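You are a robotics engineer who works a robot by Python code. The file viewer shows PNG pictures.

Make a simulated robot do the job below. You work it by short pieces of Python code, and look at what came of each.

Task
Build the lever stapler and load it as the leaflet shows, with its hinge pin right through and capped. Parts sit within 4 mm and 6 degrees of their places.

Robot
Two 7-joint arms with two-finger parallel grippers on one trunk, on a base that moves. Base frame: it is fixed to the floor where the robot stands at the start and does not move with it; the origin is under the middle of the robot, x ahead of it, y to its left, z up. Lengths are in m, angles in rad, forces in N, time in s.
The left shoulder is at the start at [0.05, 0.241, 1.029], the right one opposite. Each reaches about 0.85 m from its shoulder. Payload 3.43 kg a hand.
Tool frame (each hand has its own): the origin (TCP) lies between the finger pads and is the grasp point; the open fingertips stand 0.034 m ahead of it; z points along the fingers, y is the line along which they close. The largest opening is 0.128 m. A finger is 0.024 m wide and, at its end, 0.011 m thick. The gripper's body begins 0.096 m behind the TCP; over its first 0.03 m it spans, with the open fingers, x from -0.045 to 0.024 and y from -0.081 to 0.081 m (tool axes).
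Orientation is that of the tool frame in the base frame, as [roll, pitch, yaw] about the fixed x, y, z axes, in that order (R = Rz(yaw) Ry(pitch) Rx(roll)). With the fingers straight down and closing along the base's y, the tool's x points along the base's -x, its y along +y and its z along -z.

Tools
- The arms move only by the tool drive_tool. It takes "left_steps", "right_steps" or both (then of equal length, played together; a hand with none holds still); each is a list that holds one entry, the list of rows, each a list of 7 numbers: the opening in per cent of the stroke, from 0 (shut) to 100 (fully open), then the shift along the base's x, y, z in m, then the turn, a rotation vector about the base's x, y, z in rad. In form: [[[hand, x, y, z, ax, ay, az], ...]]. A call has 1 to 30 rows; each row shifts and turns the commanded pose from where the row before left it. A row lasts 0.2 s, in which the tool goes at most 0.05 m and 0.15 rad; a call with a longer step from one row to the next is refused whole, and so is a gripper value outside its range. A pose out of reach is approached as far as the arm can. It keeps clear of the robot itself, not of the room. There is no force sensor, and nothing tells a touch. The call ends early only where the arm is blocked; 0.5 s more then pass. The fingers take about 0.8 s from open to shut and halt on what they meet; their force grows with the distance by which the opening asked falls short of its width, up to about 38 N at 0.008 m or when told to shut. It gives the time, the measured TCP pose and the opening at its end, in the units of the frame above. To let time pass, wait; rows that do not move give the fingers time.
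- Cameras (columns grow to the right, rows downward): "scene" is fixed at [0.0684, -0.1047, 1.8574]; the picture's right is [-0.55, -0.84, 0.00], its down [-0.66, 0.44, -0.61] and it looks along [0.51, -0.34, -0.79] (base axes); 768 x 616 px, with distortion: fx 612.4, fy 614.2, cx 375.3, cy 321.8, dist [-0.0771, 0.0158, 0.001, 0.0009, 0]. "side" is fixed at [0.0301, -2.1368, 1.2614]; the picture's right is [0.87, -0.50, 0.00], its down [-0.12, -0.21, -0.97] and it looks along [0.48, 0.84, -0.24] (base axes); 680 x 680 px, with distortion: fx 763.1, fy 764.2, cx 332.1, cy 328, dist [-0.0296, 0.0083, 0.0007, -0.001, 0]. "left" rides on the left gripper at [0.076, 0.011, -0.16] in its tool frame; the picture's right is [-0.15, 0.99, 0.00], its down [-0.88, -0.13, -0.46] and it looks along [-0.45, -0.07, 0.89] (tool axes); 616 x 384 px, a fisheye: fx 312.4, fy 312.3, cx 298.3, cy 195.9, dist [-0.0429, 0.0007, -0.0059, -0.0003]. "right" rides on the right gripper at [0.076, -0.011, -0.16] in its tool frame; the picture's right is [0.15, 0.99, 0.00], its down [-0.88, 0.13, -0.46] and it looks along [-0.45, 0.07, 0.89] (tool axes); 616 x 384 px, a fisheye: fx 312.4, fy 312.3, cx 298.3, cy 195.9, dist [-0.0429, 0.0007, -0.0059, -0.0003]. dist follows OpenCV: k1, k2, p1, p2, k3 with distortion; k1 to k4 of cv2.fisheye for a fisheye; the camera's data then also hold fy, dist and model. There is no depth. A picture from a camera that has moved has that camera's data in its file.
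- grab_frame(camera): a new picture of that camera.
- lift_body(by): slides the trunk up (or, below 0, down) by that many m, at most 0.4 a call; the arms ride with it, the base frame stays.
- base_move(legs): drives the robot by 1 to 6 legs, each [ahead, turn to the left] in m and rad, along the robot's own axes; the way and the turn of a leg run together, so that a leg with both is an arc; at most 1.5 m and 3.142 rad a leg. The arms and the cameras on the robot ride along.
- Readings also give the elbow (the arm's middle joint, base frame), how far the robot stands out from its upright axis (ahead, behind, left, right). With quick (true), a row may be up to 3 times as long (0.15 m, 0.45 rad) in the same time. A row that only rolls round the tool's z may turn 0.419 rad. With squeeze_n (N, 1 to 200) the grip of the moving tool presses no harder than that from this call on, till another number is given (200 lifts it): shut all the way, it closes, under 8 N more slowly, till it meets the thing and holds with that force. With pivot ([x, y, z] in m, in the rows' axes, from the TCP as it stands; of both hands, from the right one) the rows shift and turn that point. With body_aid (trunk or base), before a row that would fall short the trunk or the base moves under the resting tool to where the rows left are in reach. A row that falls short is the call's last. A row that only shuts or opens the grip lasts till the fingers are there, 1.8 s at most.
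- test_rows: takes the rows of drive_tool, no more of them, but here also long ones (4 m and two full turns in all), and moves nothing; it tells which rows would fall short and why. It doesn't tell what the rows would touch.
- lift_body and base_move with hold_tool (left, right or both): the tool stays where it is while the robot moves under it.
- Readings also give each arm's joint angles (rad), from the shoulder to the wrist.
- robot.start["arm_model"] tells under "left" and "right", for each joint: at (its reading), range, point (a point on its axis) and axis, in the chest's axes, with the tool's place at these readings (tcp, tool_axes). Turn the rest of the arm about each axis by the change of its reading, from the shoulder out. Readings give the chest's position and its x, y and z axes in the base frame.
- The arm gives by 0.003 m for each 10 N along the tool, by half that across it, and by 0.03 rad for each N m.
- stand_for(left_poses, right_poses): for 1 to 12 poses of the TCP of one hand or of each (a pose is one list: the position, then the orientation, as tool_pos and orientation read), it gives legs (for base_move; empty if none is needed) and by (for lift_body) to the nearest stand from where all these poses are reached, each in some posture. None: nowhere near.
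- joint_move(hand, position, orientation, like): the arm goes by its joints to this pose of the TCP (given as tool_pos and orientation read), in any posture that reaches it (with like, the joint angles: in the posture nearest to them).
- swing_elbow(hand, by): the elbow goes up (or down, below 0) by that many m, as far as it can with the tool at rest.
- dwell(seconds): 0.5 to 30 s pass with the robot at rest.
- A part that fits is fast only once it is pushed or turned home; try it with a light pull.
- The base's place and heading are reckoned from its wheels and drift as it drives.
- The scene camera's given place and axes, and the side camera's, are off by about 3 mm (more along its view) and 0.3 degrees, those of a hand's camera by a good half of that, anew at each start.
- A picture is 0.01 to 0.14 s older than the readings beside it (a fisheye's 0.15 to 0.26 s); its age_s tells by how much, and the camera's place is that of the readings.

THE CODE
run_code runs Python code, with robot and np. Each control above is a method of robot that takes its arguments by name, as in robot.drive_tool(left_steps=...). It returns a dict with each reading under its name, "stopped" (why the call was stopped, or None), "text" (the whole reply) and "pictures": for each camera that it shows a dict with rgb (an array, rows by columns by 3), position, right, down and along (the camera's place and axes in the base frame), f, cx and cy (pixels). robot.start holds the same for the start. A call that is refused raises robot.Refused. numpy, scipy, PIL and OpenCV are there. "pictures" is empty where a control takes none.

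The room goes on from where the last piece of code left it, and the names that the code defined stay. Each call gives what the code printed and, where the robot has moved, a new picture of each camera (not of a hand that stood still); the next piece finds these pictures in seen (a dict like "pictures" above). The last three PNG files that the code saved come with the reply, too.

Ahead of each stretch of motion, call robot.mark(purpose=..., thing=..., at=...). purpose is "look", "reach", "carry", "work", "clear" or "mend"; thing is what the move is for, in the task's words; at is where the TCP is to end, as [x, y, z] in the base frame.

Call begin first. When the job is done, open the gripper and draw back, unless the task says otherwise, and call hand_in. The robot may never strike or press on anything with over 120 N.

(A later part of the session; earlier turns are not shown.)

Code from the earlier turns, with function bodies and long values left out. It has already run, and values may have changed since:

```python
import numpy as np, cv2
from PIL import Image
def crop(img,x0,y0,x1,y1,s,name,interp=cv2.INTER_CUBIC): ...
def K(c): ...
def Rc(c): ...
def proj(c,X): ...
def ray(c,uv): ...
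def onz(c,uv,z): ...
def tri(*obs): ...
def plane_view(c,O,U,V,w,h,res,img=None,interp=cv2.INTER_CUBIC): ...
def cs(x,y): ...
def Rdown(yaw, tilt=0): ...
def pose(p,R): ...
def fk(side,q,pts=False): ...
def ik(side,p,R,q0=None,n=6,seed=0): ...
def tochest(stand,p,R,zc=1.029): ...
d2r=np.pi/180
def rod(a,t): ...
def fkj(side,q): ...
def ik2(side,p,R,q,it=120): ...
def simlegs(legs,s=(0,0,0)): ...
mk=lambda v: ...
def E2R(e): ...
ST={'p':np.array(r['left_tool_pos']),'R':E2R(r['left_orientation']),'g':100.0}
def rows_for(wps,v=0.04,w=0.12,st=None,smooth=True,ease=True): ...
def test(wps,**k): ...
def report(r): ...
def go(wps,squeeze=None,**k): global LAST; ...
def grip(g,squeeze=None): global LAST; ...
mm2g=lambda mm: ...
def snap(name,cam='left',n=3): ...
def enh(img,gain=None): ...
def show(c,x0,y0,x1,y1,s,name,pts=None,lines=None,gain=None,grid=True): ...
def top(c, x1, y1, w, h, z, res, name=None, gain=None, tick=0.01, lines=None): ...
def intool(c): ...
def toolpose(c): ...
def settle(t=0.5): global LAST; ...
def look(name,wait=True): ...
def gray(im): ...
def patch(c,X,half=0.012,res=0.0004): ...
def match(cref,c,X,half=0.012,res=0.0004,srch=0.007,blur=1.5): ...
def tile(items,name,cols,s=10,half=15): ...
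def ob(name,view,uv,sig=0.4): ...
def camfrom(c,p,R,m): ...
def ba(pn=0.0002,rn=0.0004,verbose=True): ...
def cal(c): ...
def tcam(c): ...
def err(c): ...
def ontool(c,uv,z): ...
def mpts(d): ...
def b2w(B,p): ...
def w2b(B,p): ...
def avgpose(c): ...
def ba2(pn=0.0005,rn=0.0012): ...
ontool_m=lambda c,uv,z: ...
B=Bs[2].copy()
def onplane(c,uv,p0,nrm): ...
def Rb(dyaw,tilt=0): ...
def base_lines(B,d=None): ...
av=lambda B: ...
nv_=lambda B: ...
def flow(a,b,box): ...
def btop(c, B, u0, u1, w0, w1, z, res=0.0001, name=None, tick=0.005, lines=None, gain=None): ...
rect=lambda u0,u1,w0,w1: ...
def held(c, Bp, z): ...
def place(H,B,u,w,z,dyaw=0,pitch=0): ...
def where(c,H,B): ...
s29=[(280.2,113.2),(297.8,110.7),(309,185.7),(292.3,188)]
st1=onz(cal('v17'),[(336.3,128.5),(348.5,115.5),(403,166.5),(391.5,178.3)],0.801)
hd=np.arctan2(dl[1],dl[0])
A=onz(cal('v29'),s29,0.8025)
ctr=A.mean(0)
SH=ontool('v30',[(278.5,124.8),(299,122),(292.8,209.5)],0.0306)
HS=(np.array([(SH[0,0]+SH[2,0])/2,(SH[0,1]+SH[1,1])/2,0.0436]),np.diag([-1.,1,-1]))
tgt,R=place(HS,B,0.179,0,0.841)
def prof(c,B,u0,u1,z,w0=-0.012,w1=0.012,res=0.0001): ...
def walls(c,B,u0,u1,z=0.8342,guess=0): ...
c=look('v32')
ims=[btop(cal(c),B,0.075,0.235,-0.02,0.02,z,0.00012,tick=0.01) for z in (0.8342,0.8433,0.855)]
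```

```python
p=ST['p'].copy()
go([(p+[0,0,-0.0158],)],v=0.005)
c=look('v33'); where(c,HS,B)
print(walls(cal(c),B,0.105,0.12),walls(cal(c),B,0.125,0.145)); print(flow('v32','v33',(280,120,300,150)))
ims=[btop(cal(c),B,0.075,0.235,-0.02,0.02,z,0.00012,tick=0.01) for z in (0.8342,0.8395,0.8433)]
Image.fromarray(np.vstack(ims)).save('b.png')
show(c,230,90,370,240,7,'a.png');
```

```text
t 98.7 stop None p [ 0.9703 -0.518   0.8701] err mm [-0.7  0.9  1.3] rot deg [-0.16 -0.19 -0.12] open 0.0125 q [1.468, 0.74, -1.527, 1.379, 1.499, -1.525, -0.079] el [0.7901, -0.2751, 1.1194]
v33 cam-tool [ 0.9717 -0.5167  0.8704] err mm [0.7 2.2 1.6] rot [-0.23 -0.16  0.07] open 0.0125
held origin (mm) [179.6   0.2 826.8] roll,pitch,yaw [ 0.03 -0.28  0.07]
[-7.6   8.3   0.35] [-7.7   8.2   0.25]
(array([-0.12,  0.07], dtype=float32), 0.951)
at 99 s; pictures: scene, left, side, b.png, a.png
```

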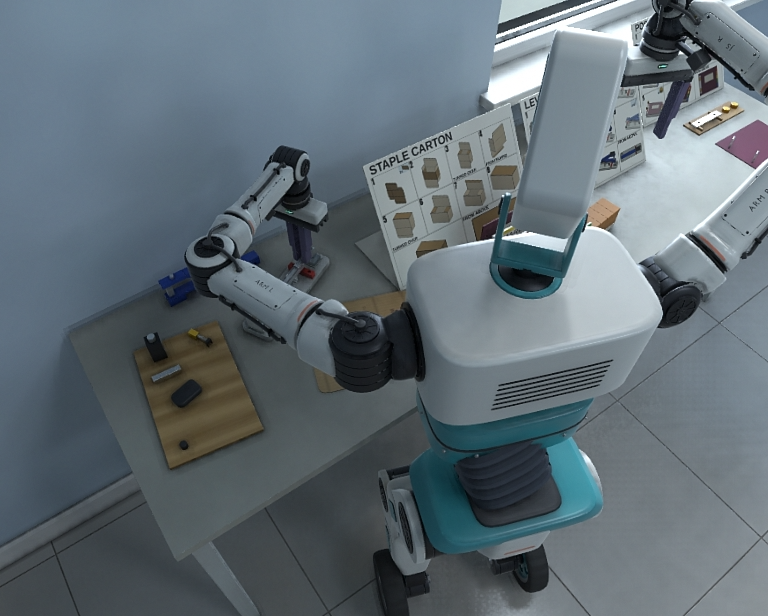

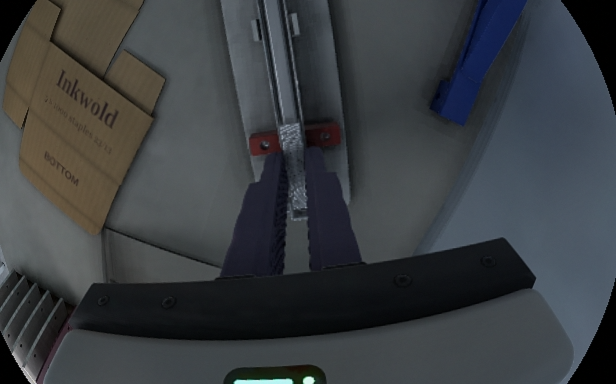

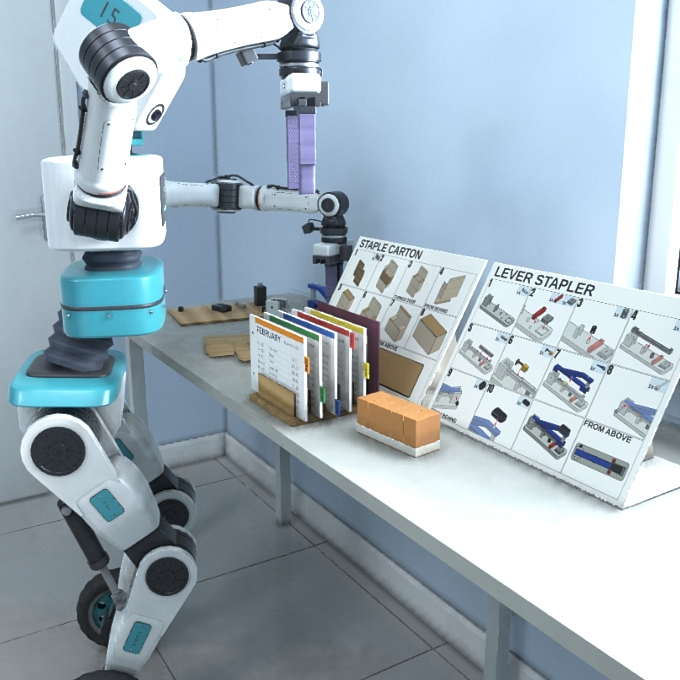

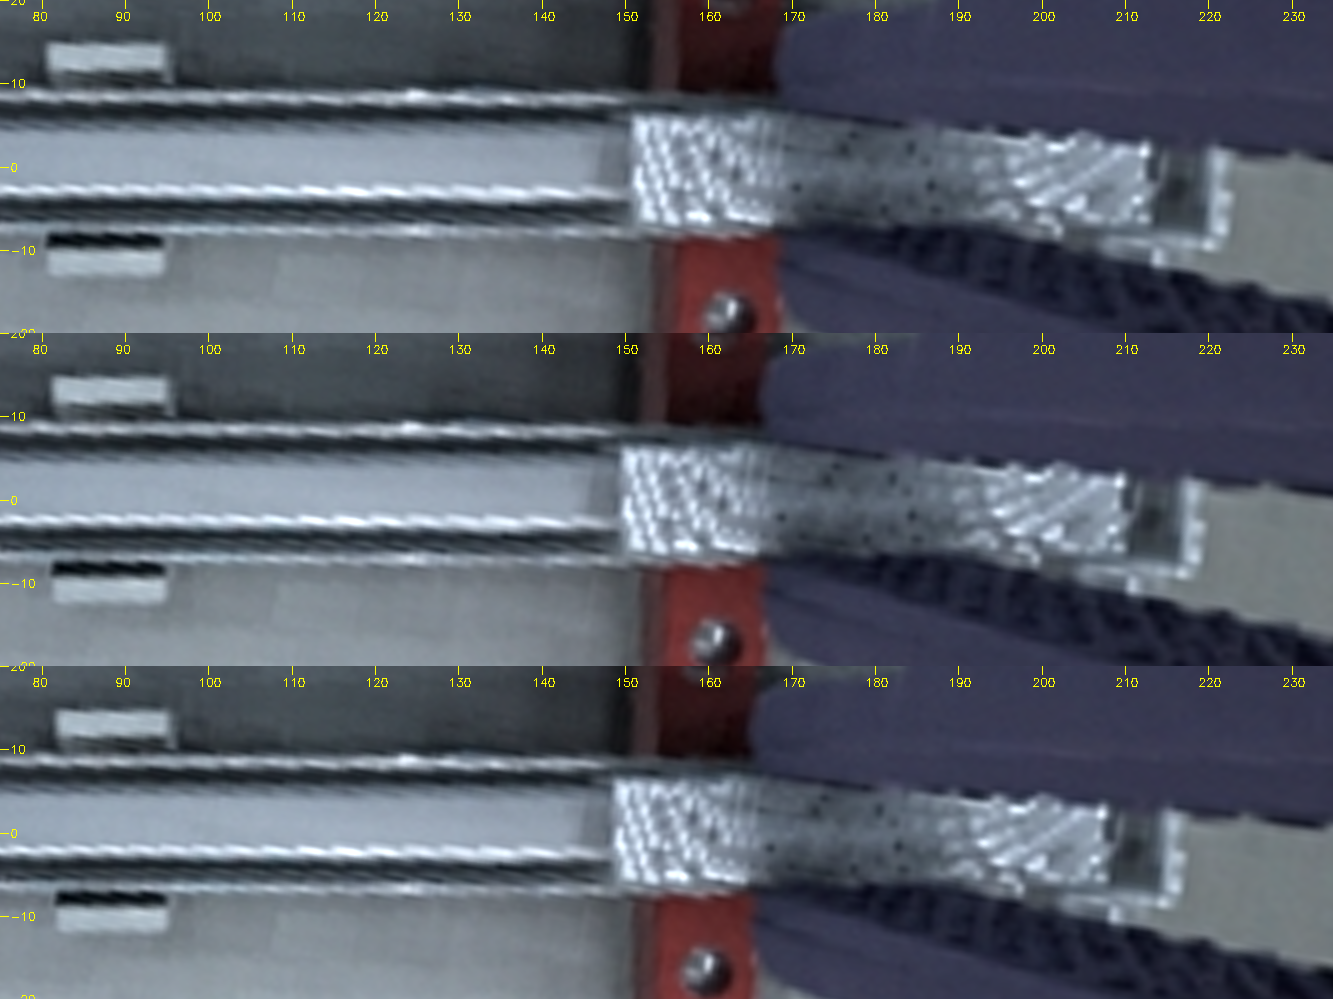

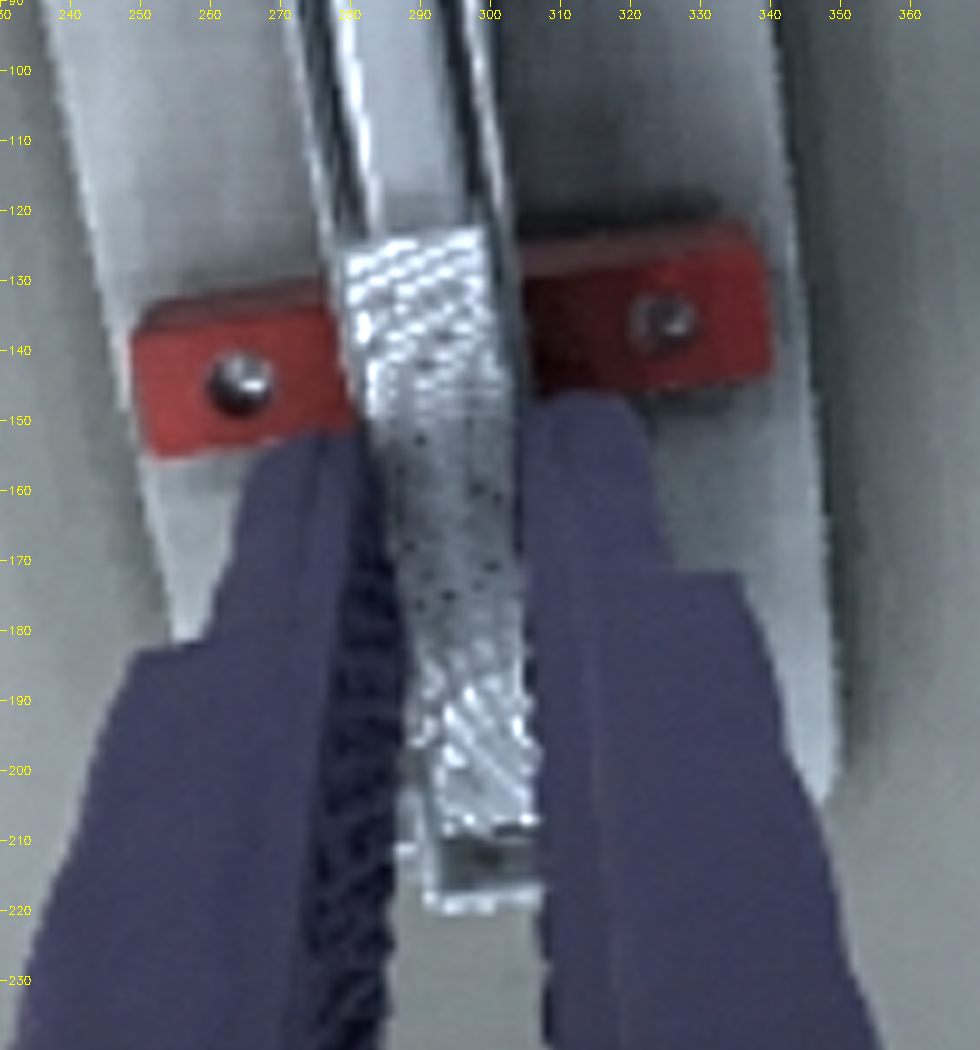

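```python
go([(ST['p']+0.0036*av(B)+[0,0,-0.001],)],v=0.003)
c=look('v34'); where(c,HS,B)
ims=[btop(cal(c),B,0.075,0.235,-0.02,0.02,z,0.00012,tick=0.01) for z in (0.8342,0.8385,0.8433)]
Image.fromarray(np.vstack(ims)).save('b.png')
```

```text
t 100.1 stop None p [ 0.9705 -0.5209  0.8678] err mm [-2.2  1.2  0. ] rot deg [-0.11 -0.29 -0.12] open 0.0125 q [1.466, 0.726, -1.527, 1.365, 1.496, -1.525, -0.079] el [0.7907, -0.2782, 1.1187]
v34 cam-tool [ 0.9724 -0.5203  0.8704] err mm [-0.3  1.8  2.6] rot [-0.08 -0.29 -0.01] open 0.0125
held origin (mm) [183.   -0.8 826.8] roll,pitch,yaw [ 0.22 -0.21 -0.01]
at 101 s; pictures: scene, left, side, b.png
```

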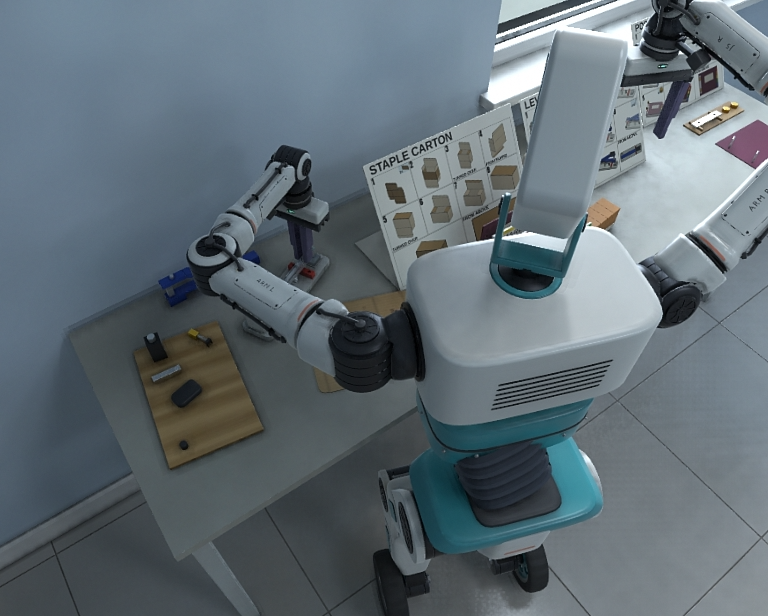

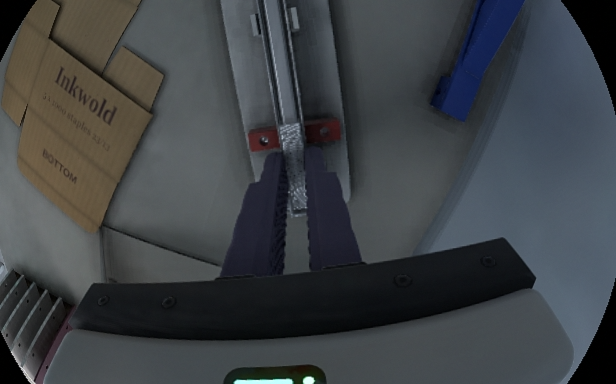

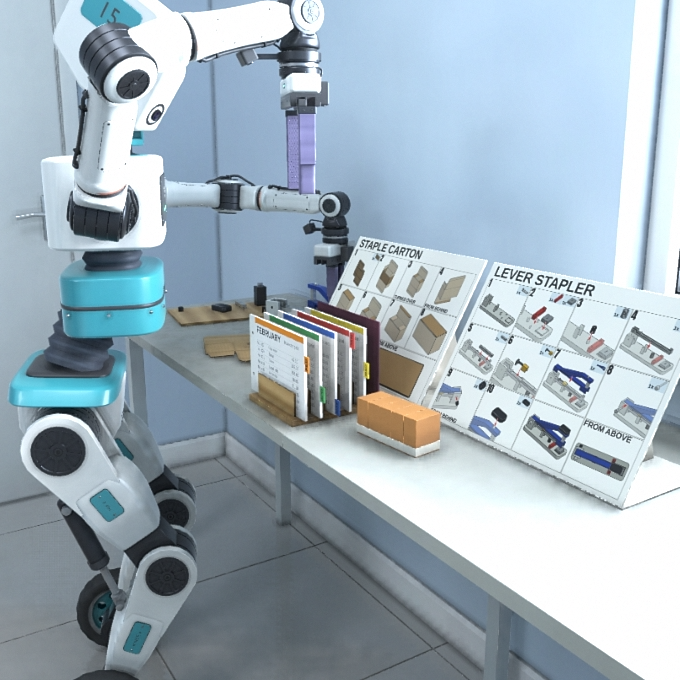

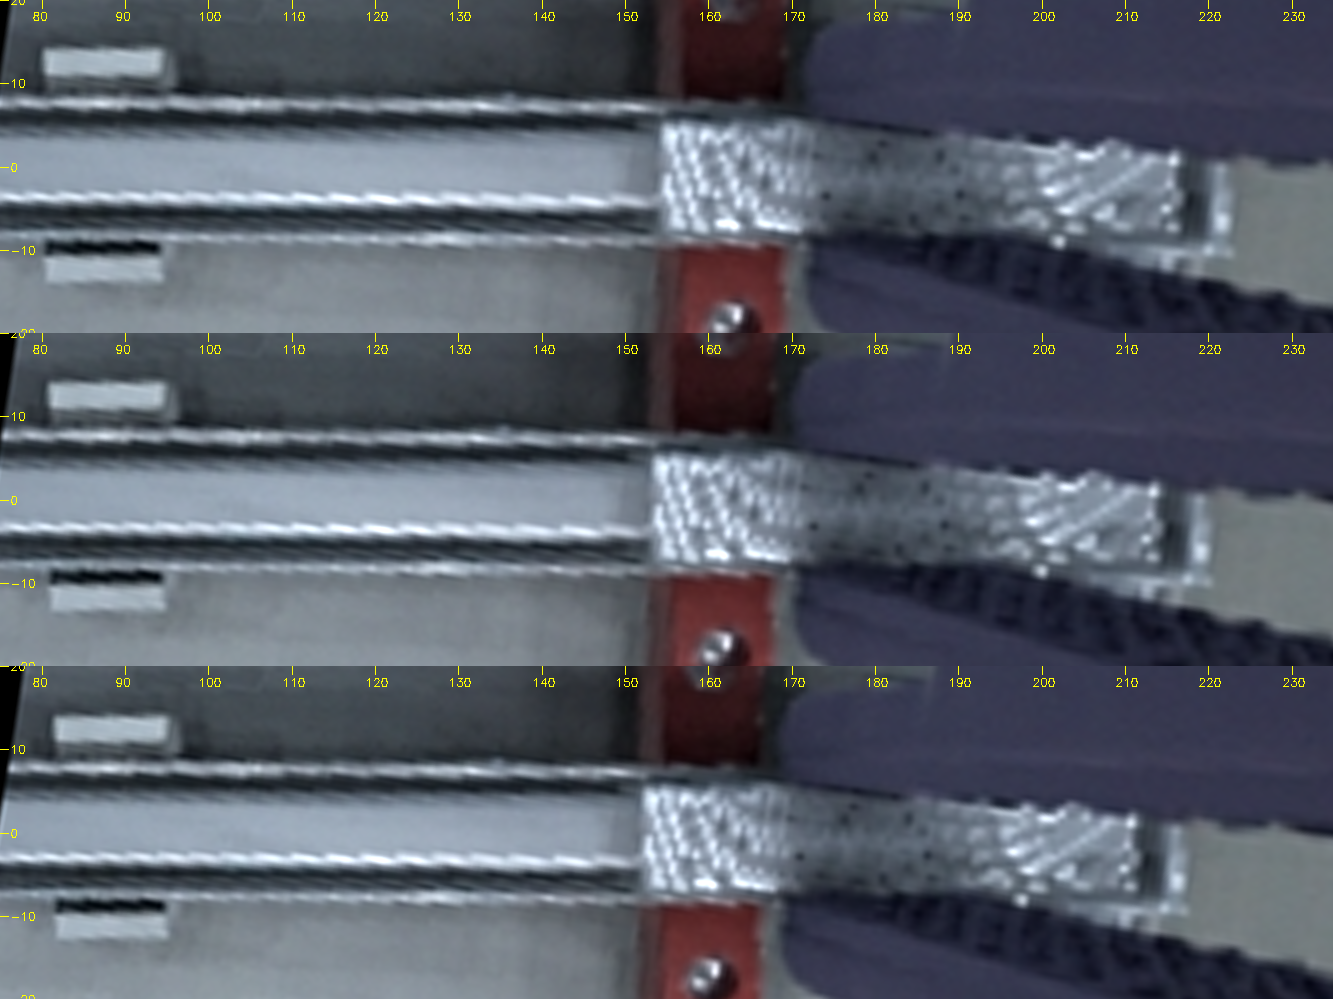

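```python
Fo=np.array([0.905,-0.2405,25.3*d2r])
ims=[]
for k in ['v13','v17','v18','v9','v20','v24']:
    ims.append(btop(cal(k),Fo,-0.015,0.07,-0.022,0.022,0.805,0.00012)); print(k,w2b(Fo,cal(k)['position']))
Image.fromarray(np.vstack([np.hstack(ims[i:i+2]) for i in (0,2,4)])).save('a.png')
```

```text
v13 [-0.1014  0.0548  1.0278]
v17 [-0.033   0.0377  1.019 ]
v18 [-0.0327  0.0352  0.9889]
v9 [-0.1359 -0.2193  1.0361]
v20 [-0.1354 -0.2269  0.9981]
v24 [-0.0523 -0.1504  1.0703]
at 101 s; pictures: a.png
```

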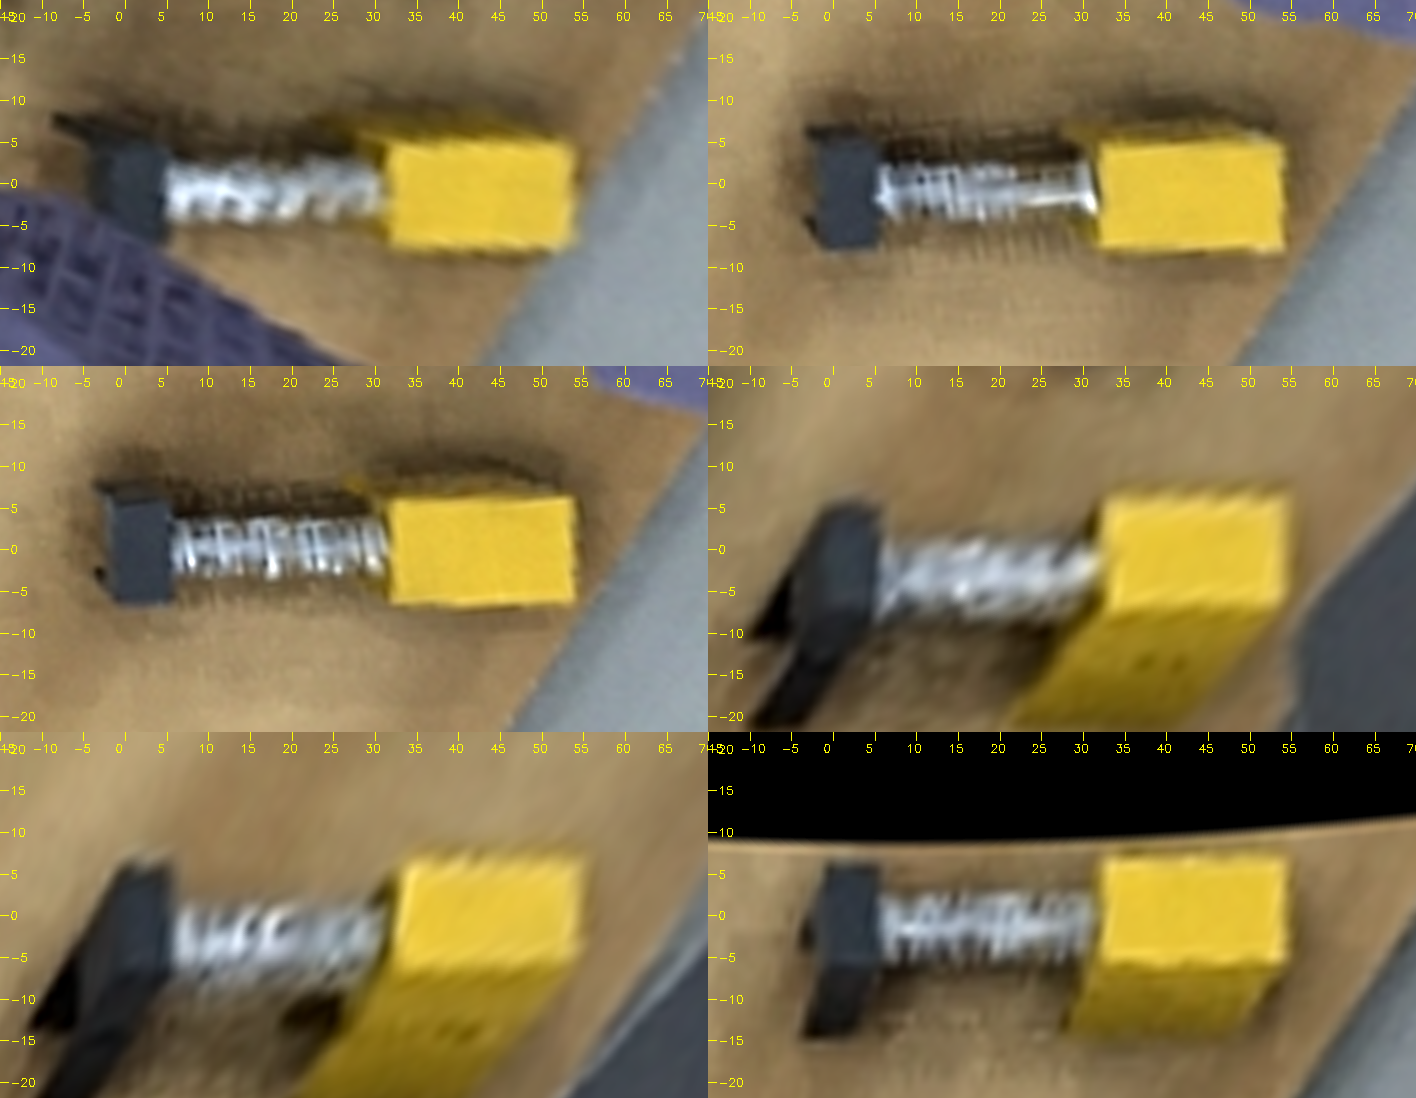

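```python
go([(ST['p']+0.0007*av(B)+[0,0,-0.0005],)])
robot.mark(purpose='clear',thing='staple strip',at=(ST['p']+[0,0,0.04]).tolist())
grip(mm2g(24),squeeze=200)
c=look('v35')
ims=[btop(cal(c),B,0.075,0.235,-0.02,0.02,z,0.00012,tick=0.01) for z in (0.8342,0.8433)]
Image.fromarray(np.vstack(ims)).save('b.png')
show(c,230,90,370,240,7,'a.png');
```

```text
t 100.8 stop None p [ 0.9704 -0.521   0.8677] err mm [-2.7  1.7  0.4] rot deg [-0.11 -0.16 -0.18] open 0.0125 q [1.466, 0.726, -1.527, 1.367, 1.496, -1.525, -0.079] el [0.7907, -0.2782, 1.1187]
t 101.6 stop None p [ 0.9709 -0.5207  0.8677] err mm [-2.2  2.   0.4] rot deg [-0.11 -0.16 -0.18] open 0.0246 q [1.464, 0.726, -1.529, 1.367, 1.494, -1.524, -0.079] el [0.7925, -0.278, 1.1179]
v35 cam-tool [ 0.9723 -0.5218  0.8685] err mm [-0.8  0.9  1.2] rot [-0.14 -0.31 -0.09] open 0.0246
at 102 s; pictures: scene, left, side, b.png, a.png
```

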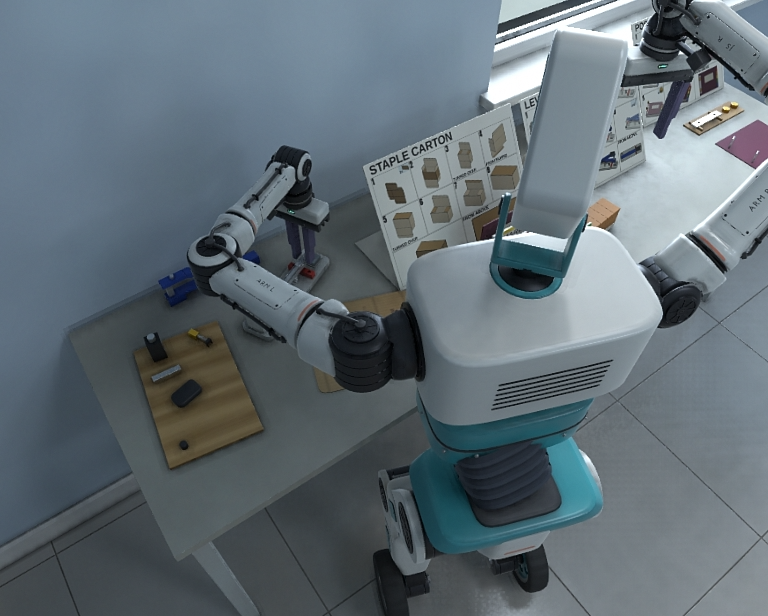

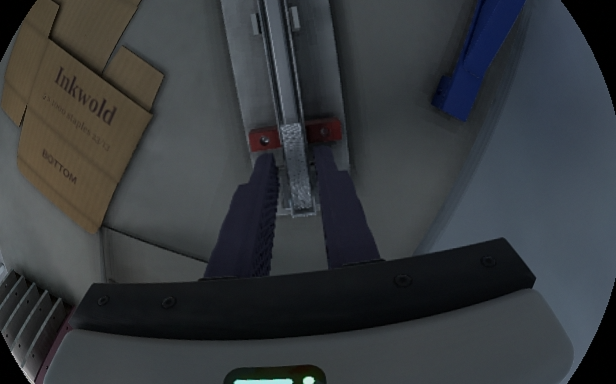

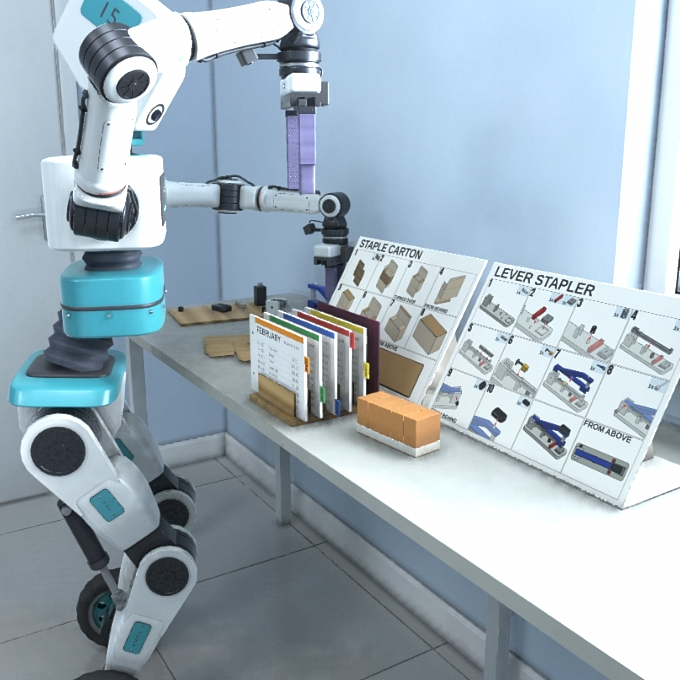

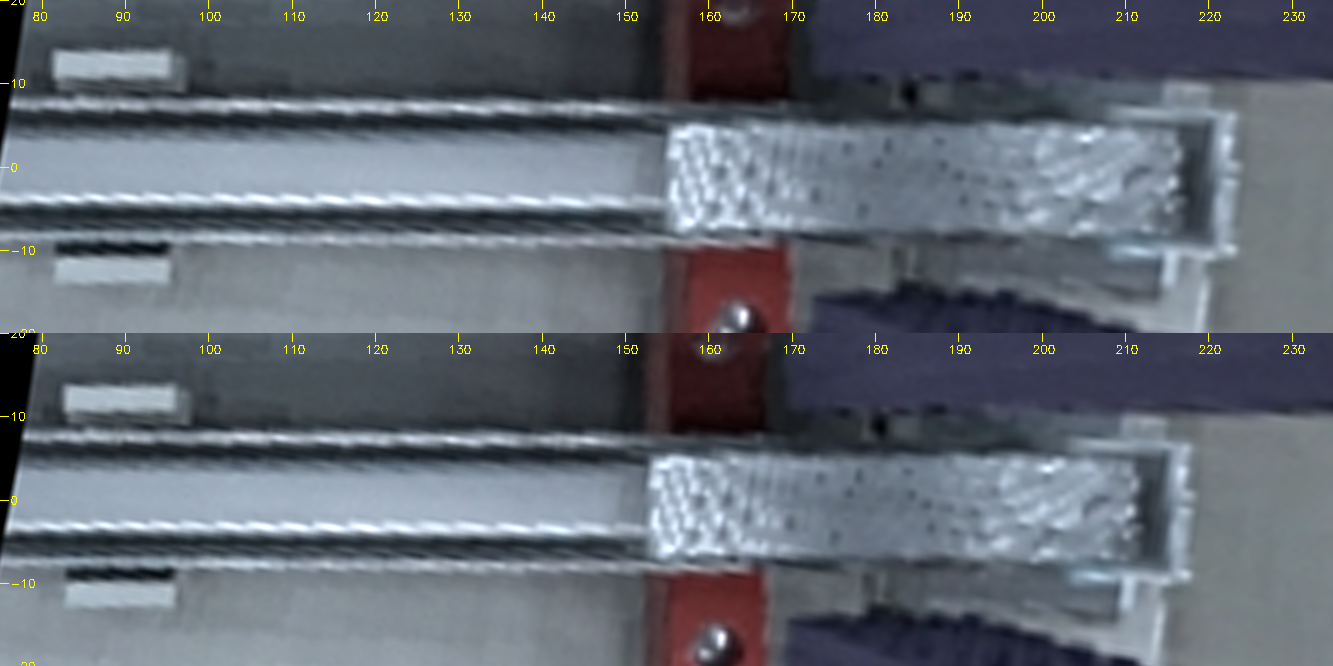

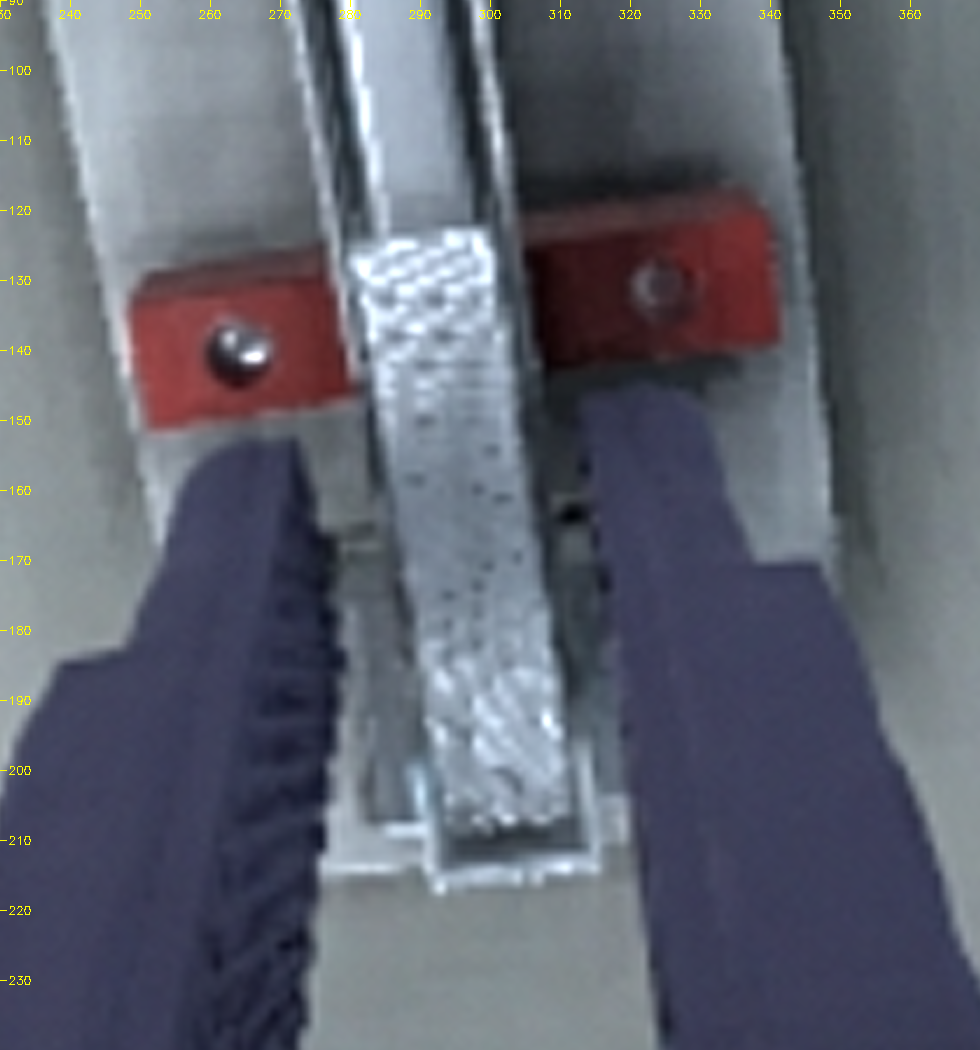

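```python
ctr=st1.mean(0); dl=(st1[0]+st1[1]-st1[2]-st1[3])/2; hd=np.arctan2(dl[1],dl[0]); print(hd/d2r)
robot.mark(purpose='reach',thing='staple strip',at=[float(ctr[0]),float(ctr[1]),0.8315])
go([(ST['p']+[0,0,0.035],),([0.945,-0.43,0.92],Rdown(-68*d2r)),([0.887,-0.17,0.905],Rdown(hd)),([ctr[0],ctr[1]-0.001,0.862],)])
c=look('v36'); show(c,240,90,400,230,7,'a.png');
```

```text
-93.92228491925208
t 105.2 stop None p [ 0.8818 -0.1329  0.8645] err mm [-1.6  1.2  2.5] rot deg [-0.4   0.06 -0.08] open 0.0246 q [1.356, 1.693, -1.522, 1.592, 1.6, -1.405, -1.384] el [0.5878, -0.0763, 1.1513]
v36 cam-tool [ 0.8816 -0.1327  0.8652] err mm [-1.8  1.3  3.2] rot [-0.3  -0.   -0.07] open 0.0246
at 106 s; pictures: scene, left, side, a.png
```

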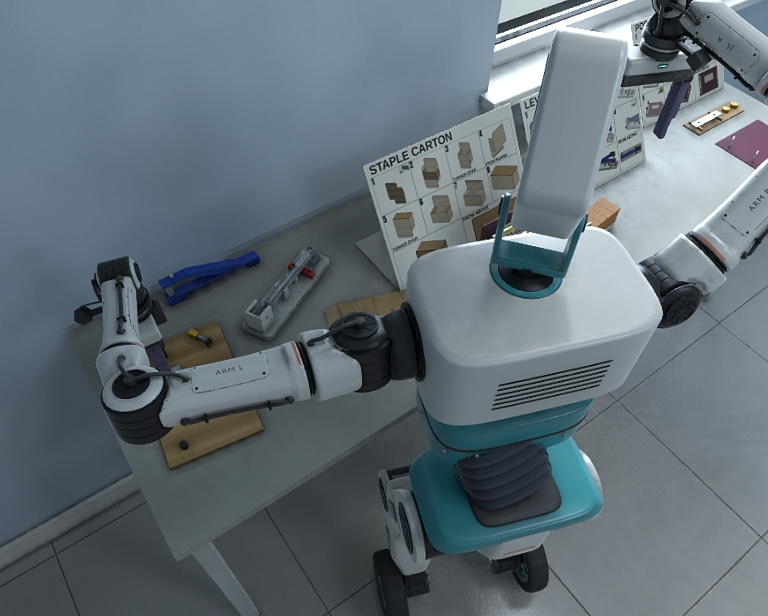

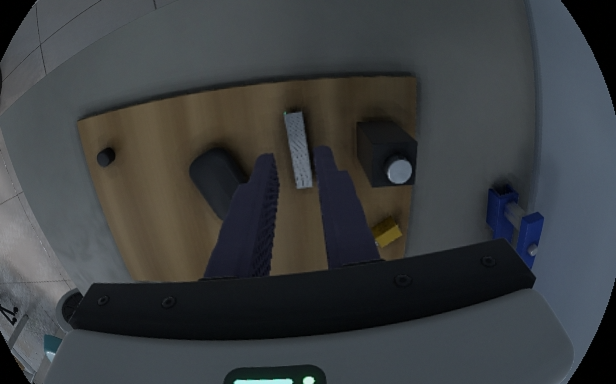

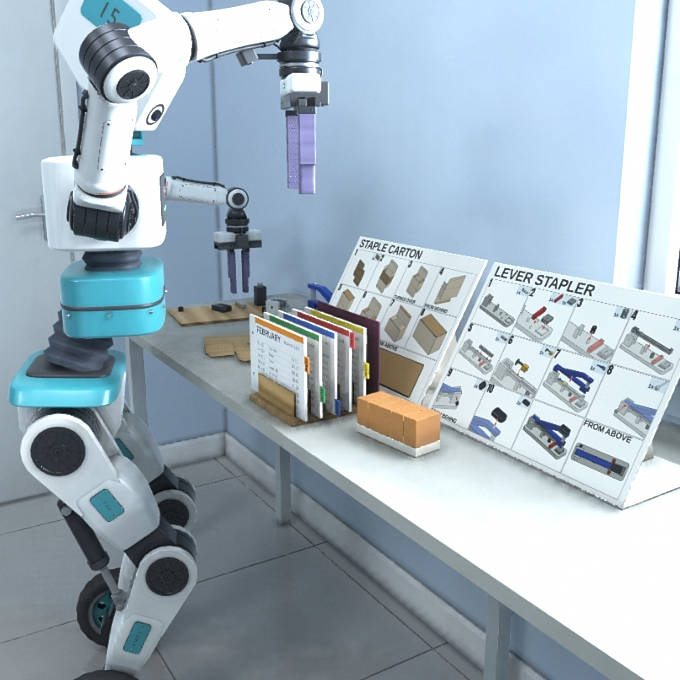

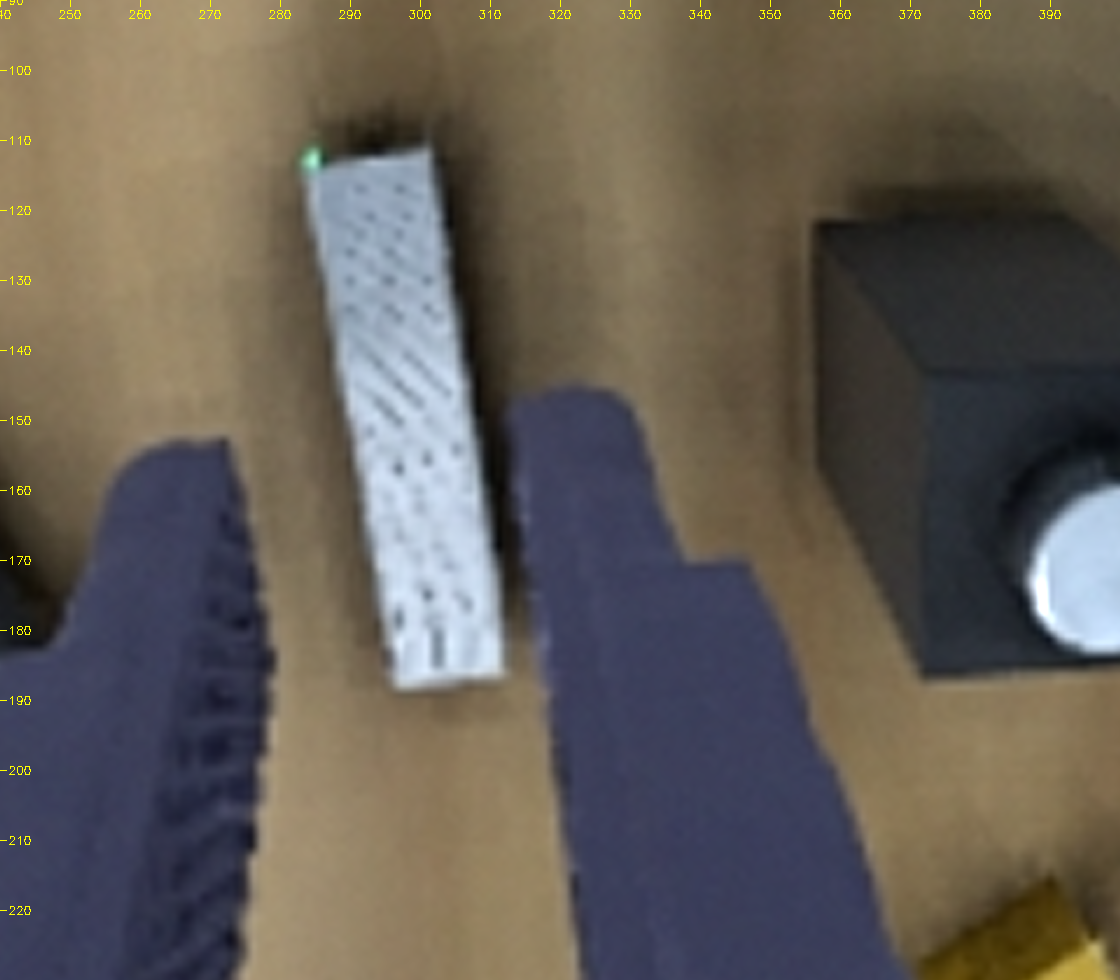

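```python
s36=[(283.8,114),(301.4,111),(312.4,186.5),(296.2,188.7)]
A=onz(cal('v36'),s36,0.8025); ctr=A.mean(0); dl=(A[2]+A[3]-A[0]-A[1])/2; hd=np.arctan2(dl[1],dl[0]); print(ctr,hd/d2r,np.linalg.norm(dl))
tgt=np.array([ctr[0],ctr[1],0.832])-[-0.0015,0.0012,0.0018]
go([(tgt+[0,0,0.016],Rdown(hd)),(tgt,)],v=0.02)
grip(0,squeeze=14)
c=look('v37'); show(c,240,105,360,235,8,'b.png');
```

```text
[ 0.884  -0.1331  0.8025] -94.07809695402385 0.06037913733958942
t 106.7 stop None p [ 0.8836 -0.1335  0.8318] err mm [-1.9  0.8  1.6] rot deg [-0.34  0.06  0.02] open 0.0246 q [1.306, 1.663, -1.571, 1.566, 1.602, -1.304, -1.384] el [0.6005, -0.0773, 1.147]
t 108.0 stop None p [ 0.8837 -0.1335  0.8317] err mm [-1.8  0.8  1.5] rot deg [-0.34  0.06  0.02] open 0.0127 q [1.304, 1.663, -1.573, 1.566, 1.602, -1.304, -1.384] el [0.6005, -0.0773, 1.147]
v37 cam-tool [ 0.8841 -0.1331  0.8327] err mm [-1.4  1.2  2.5] rot [-0.26  0.03  0.07] open 0.0126
at 109 s; pictures: scene, left, side, b.png
```

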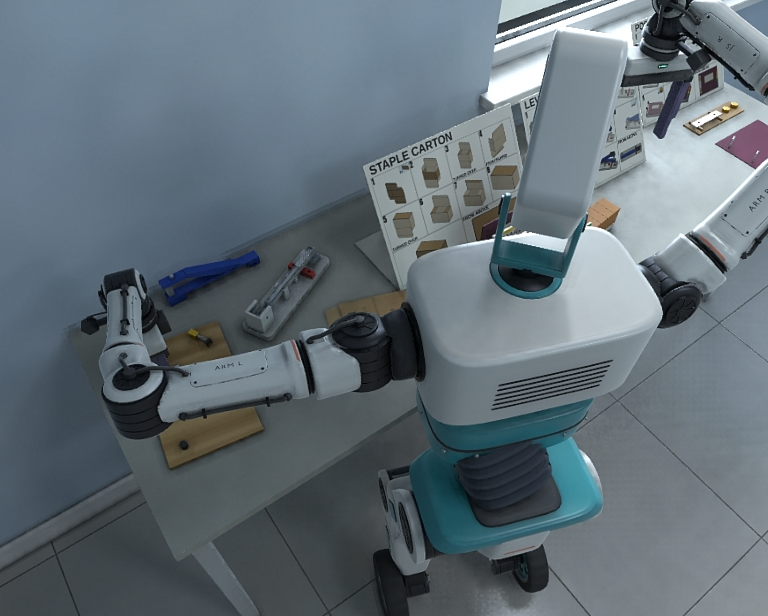

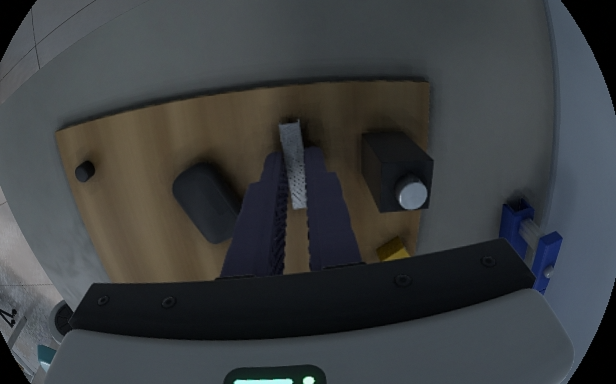

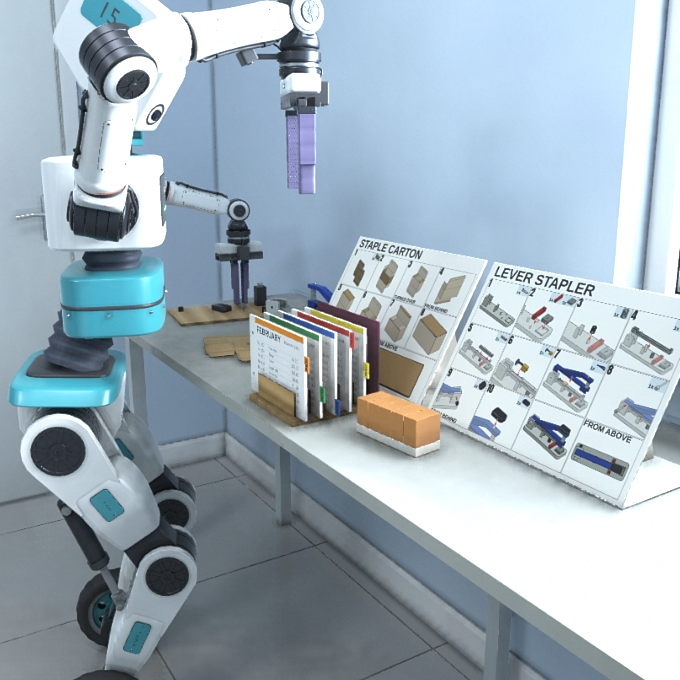

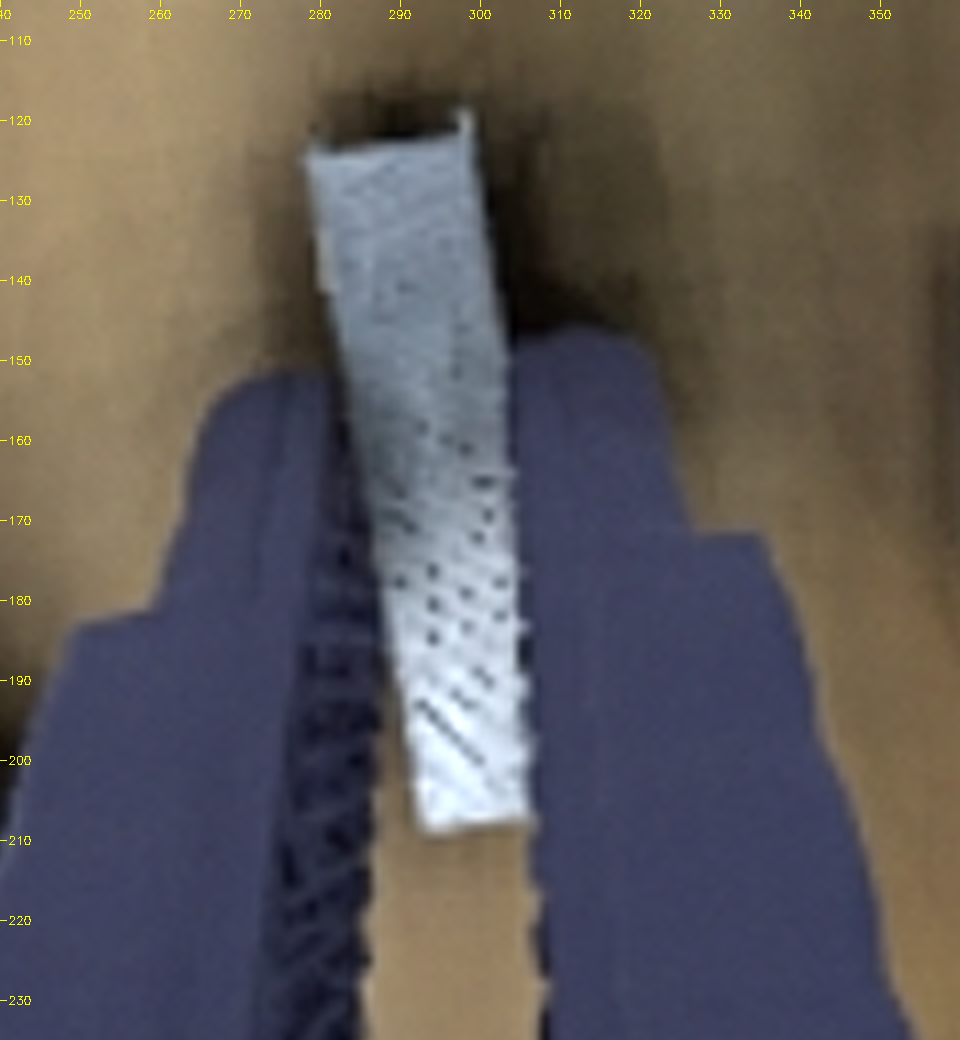

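```python
SH=ontool('v37',[(278.3,124.4),(299,121.5),(292.8,209.2)],0.0303); print(SH)
HS=(np.array([(SH[0,0]+SH[2,0])/2,(SH[0,1]+SH[1,1])/2,0.0433]),np.diag([-1.,1,-1]))
tgt,R=place(HS,B,0.120,-0.001,0.839,dyaw=-0.3); print(tgt)
robot.mark(purpose='carry',thing='staple strip',at=place(HS,B,0.122,0,0.825)[0].tolist())
go([(ST['p']+[0,0,0.04],),([0.885,-0.20,0.92],Rdown(-86*d2r)),([0.925,-0.42,0.925],R),(tgt+[0,0,0.015],),(tgt,)])
c=look('v38'); where(c,HS,B)
print(walls(cal(c),B,0.045,0.06),walls(cal(c),B,0.062,0.078),walls(cal(c),B,0.078,0.09))
ims=[btop(cal(c),B,0.02,0.19,-0.02,0.02,z,0.00012,tick=0.01) for z in (0.8342,0.853)]
Image.fromarray(np.vstack(ims)).save('b.png')
```

```text
[[ 0.0307 -0.006   0.0303]
 [ 0.0306  0.0069  0.0303]
 [-0.0298 -0.0063  0.0303]]
[ 0.9429 -0.4652  0.8823]
t 111.4 stop None p [ 0.941  -0.4643  0.8828] err mm [-1.9  0.9  0.5] rot deg [-0.04  0.08 -0.39] open 0.0124 q [1.484, 0.935, -1.527, 1.593, 1.52, -1.546, -0.072] el [0.769, -0.219, 1.1282]
v38 cam-tool [ 0.9404 -0.4647  0.8843] err mm [-2.5  0.5  2. ] rot [-0.19  0.03 -0.17] open 0.0124
held origin (mm) [118.5  -3.  841. ] roll,pitch,yaw [-0.11 -0.15 -0.47]
[-9.3   6.6  -1.35] [-9.5  6.5 -1.5] [-9.5   6.4  -1.55]
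at 112 s; pictures: scene, left, side, b.png
```

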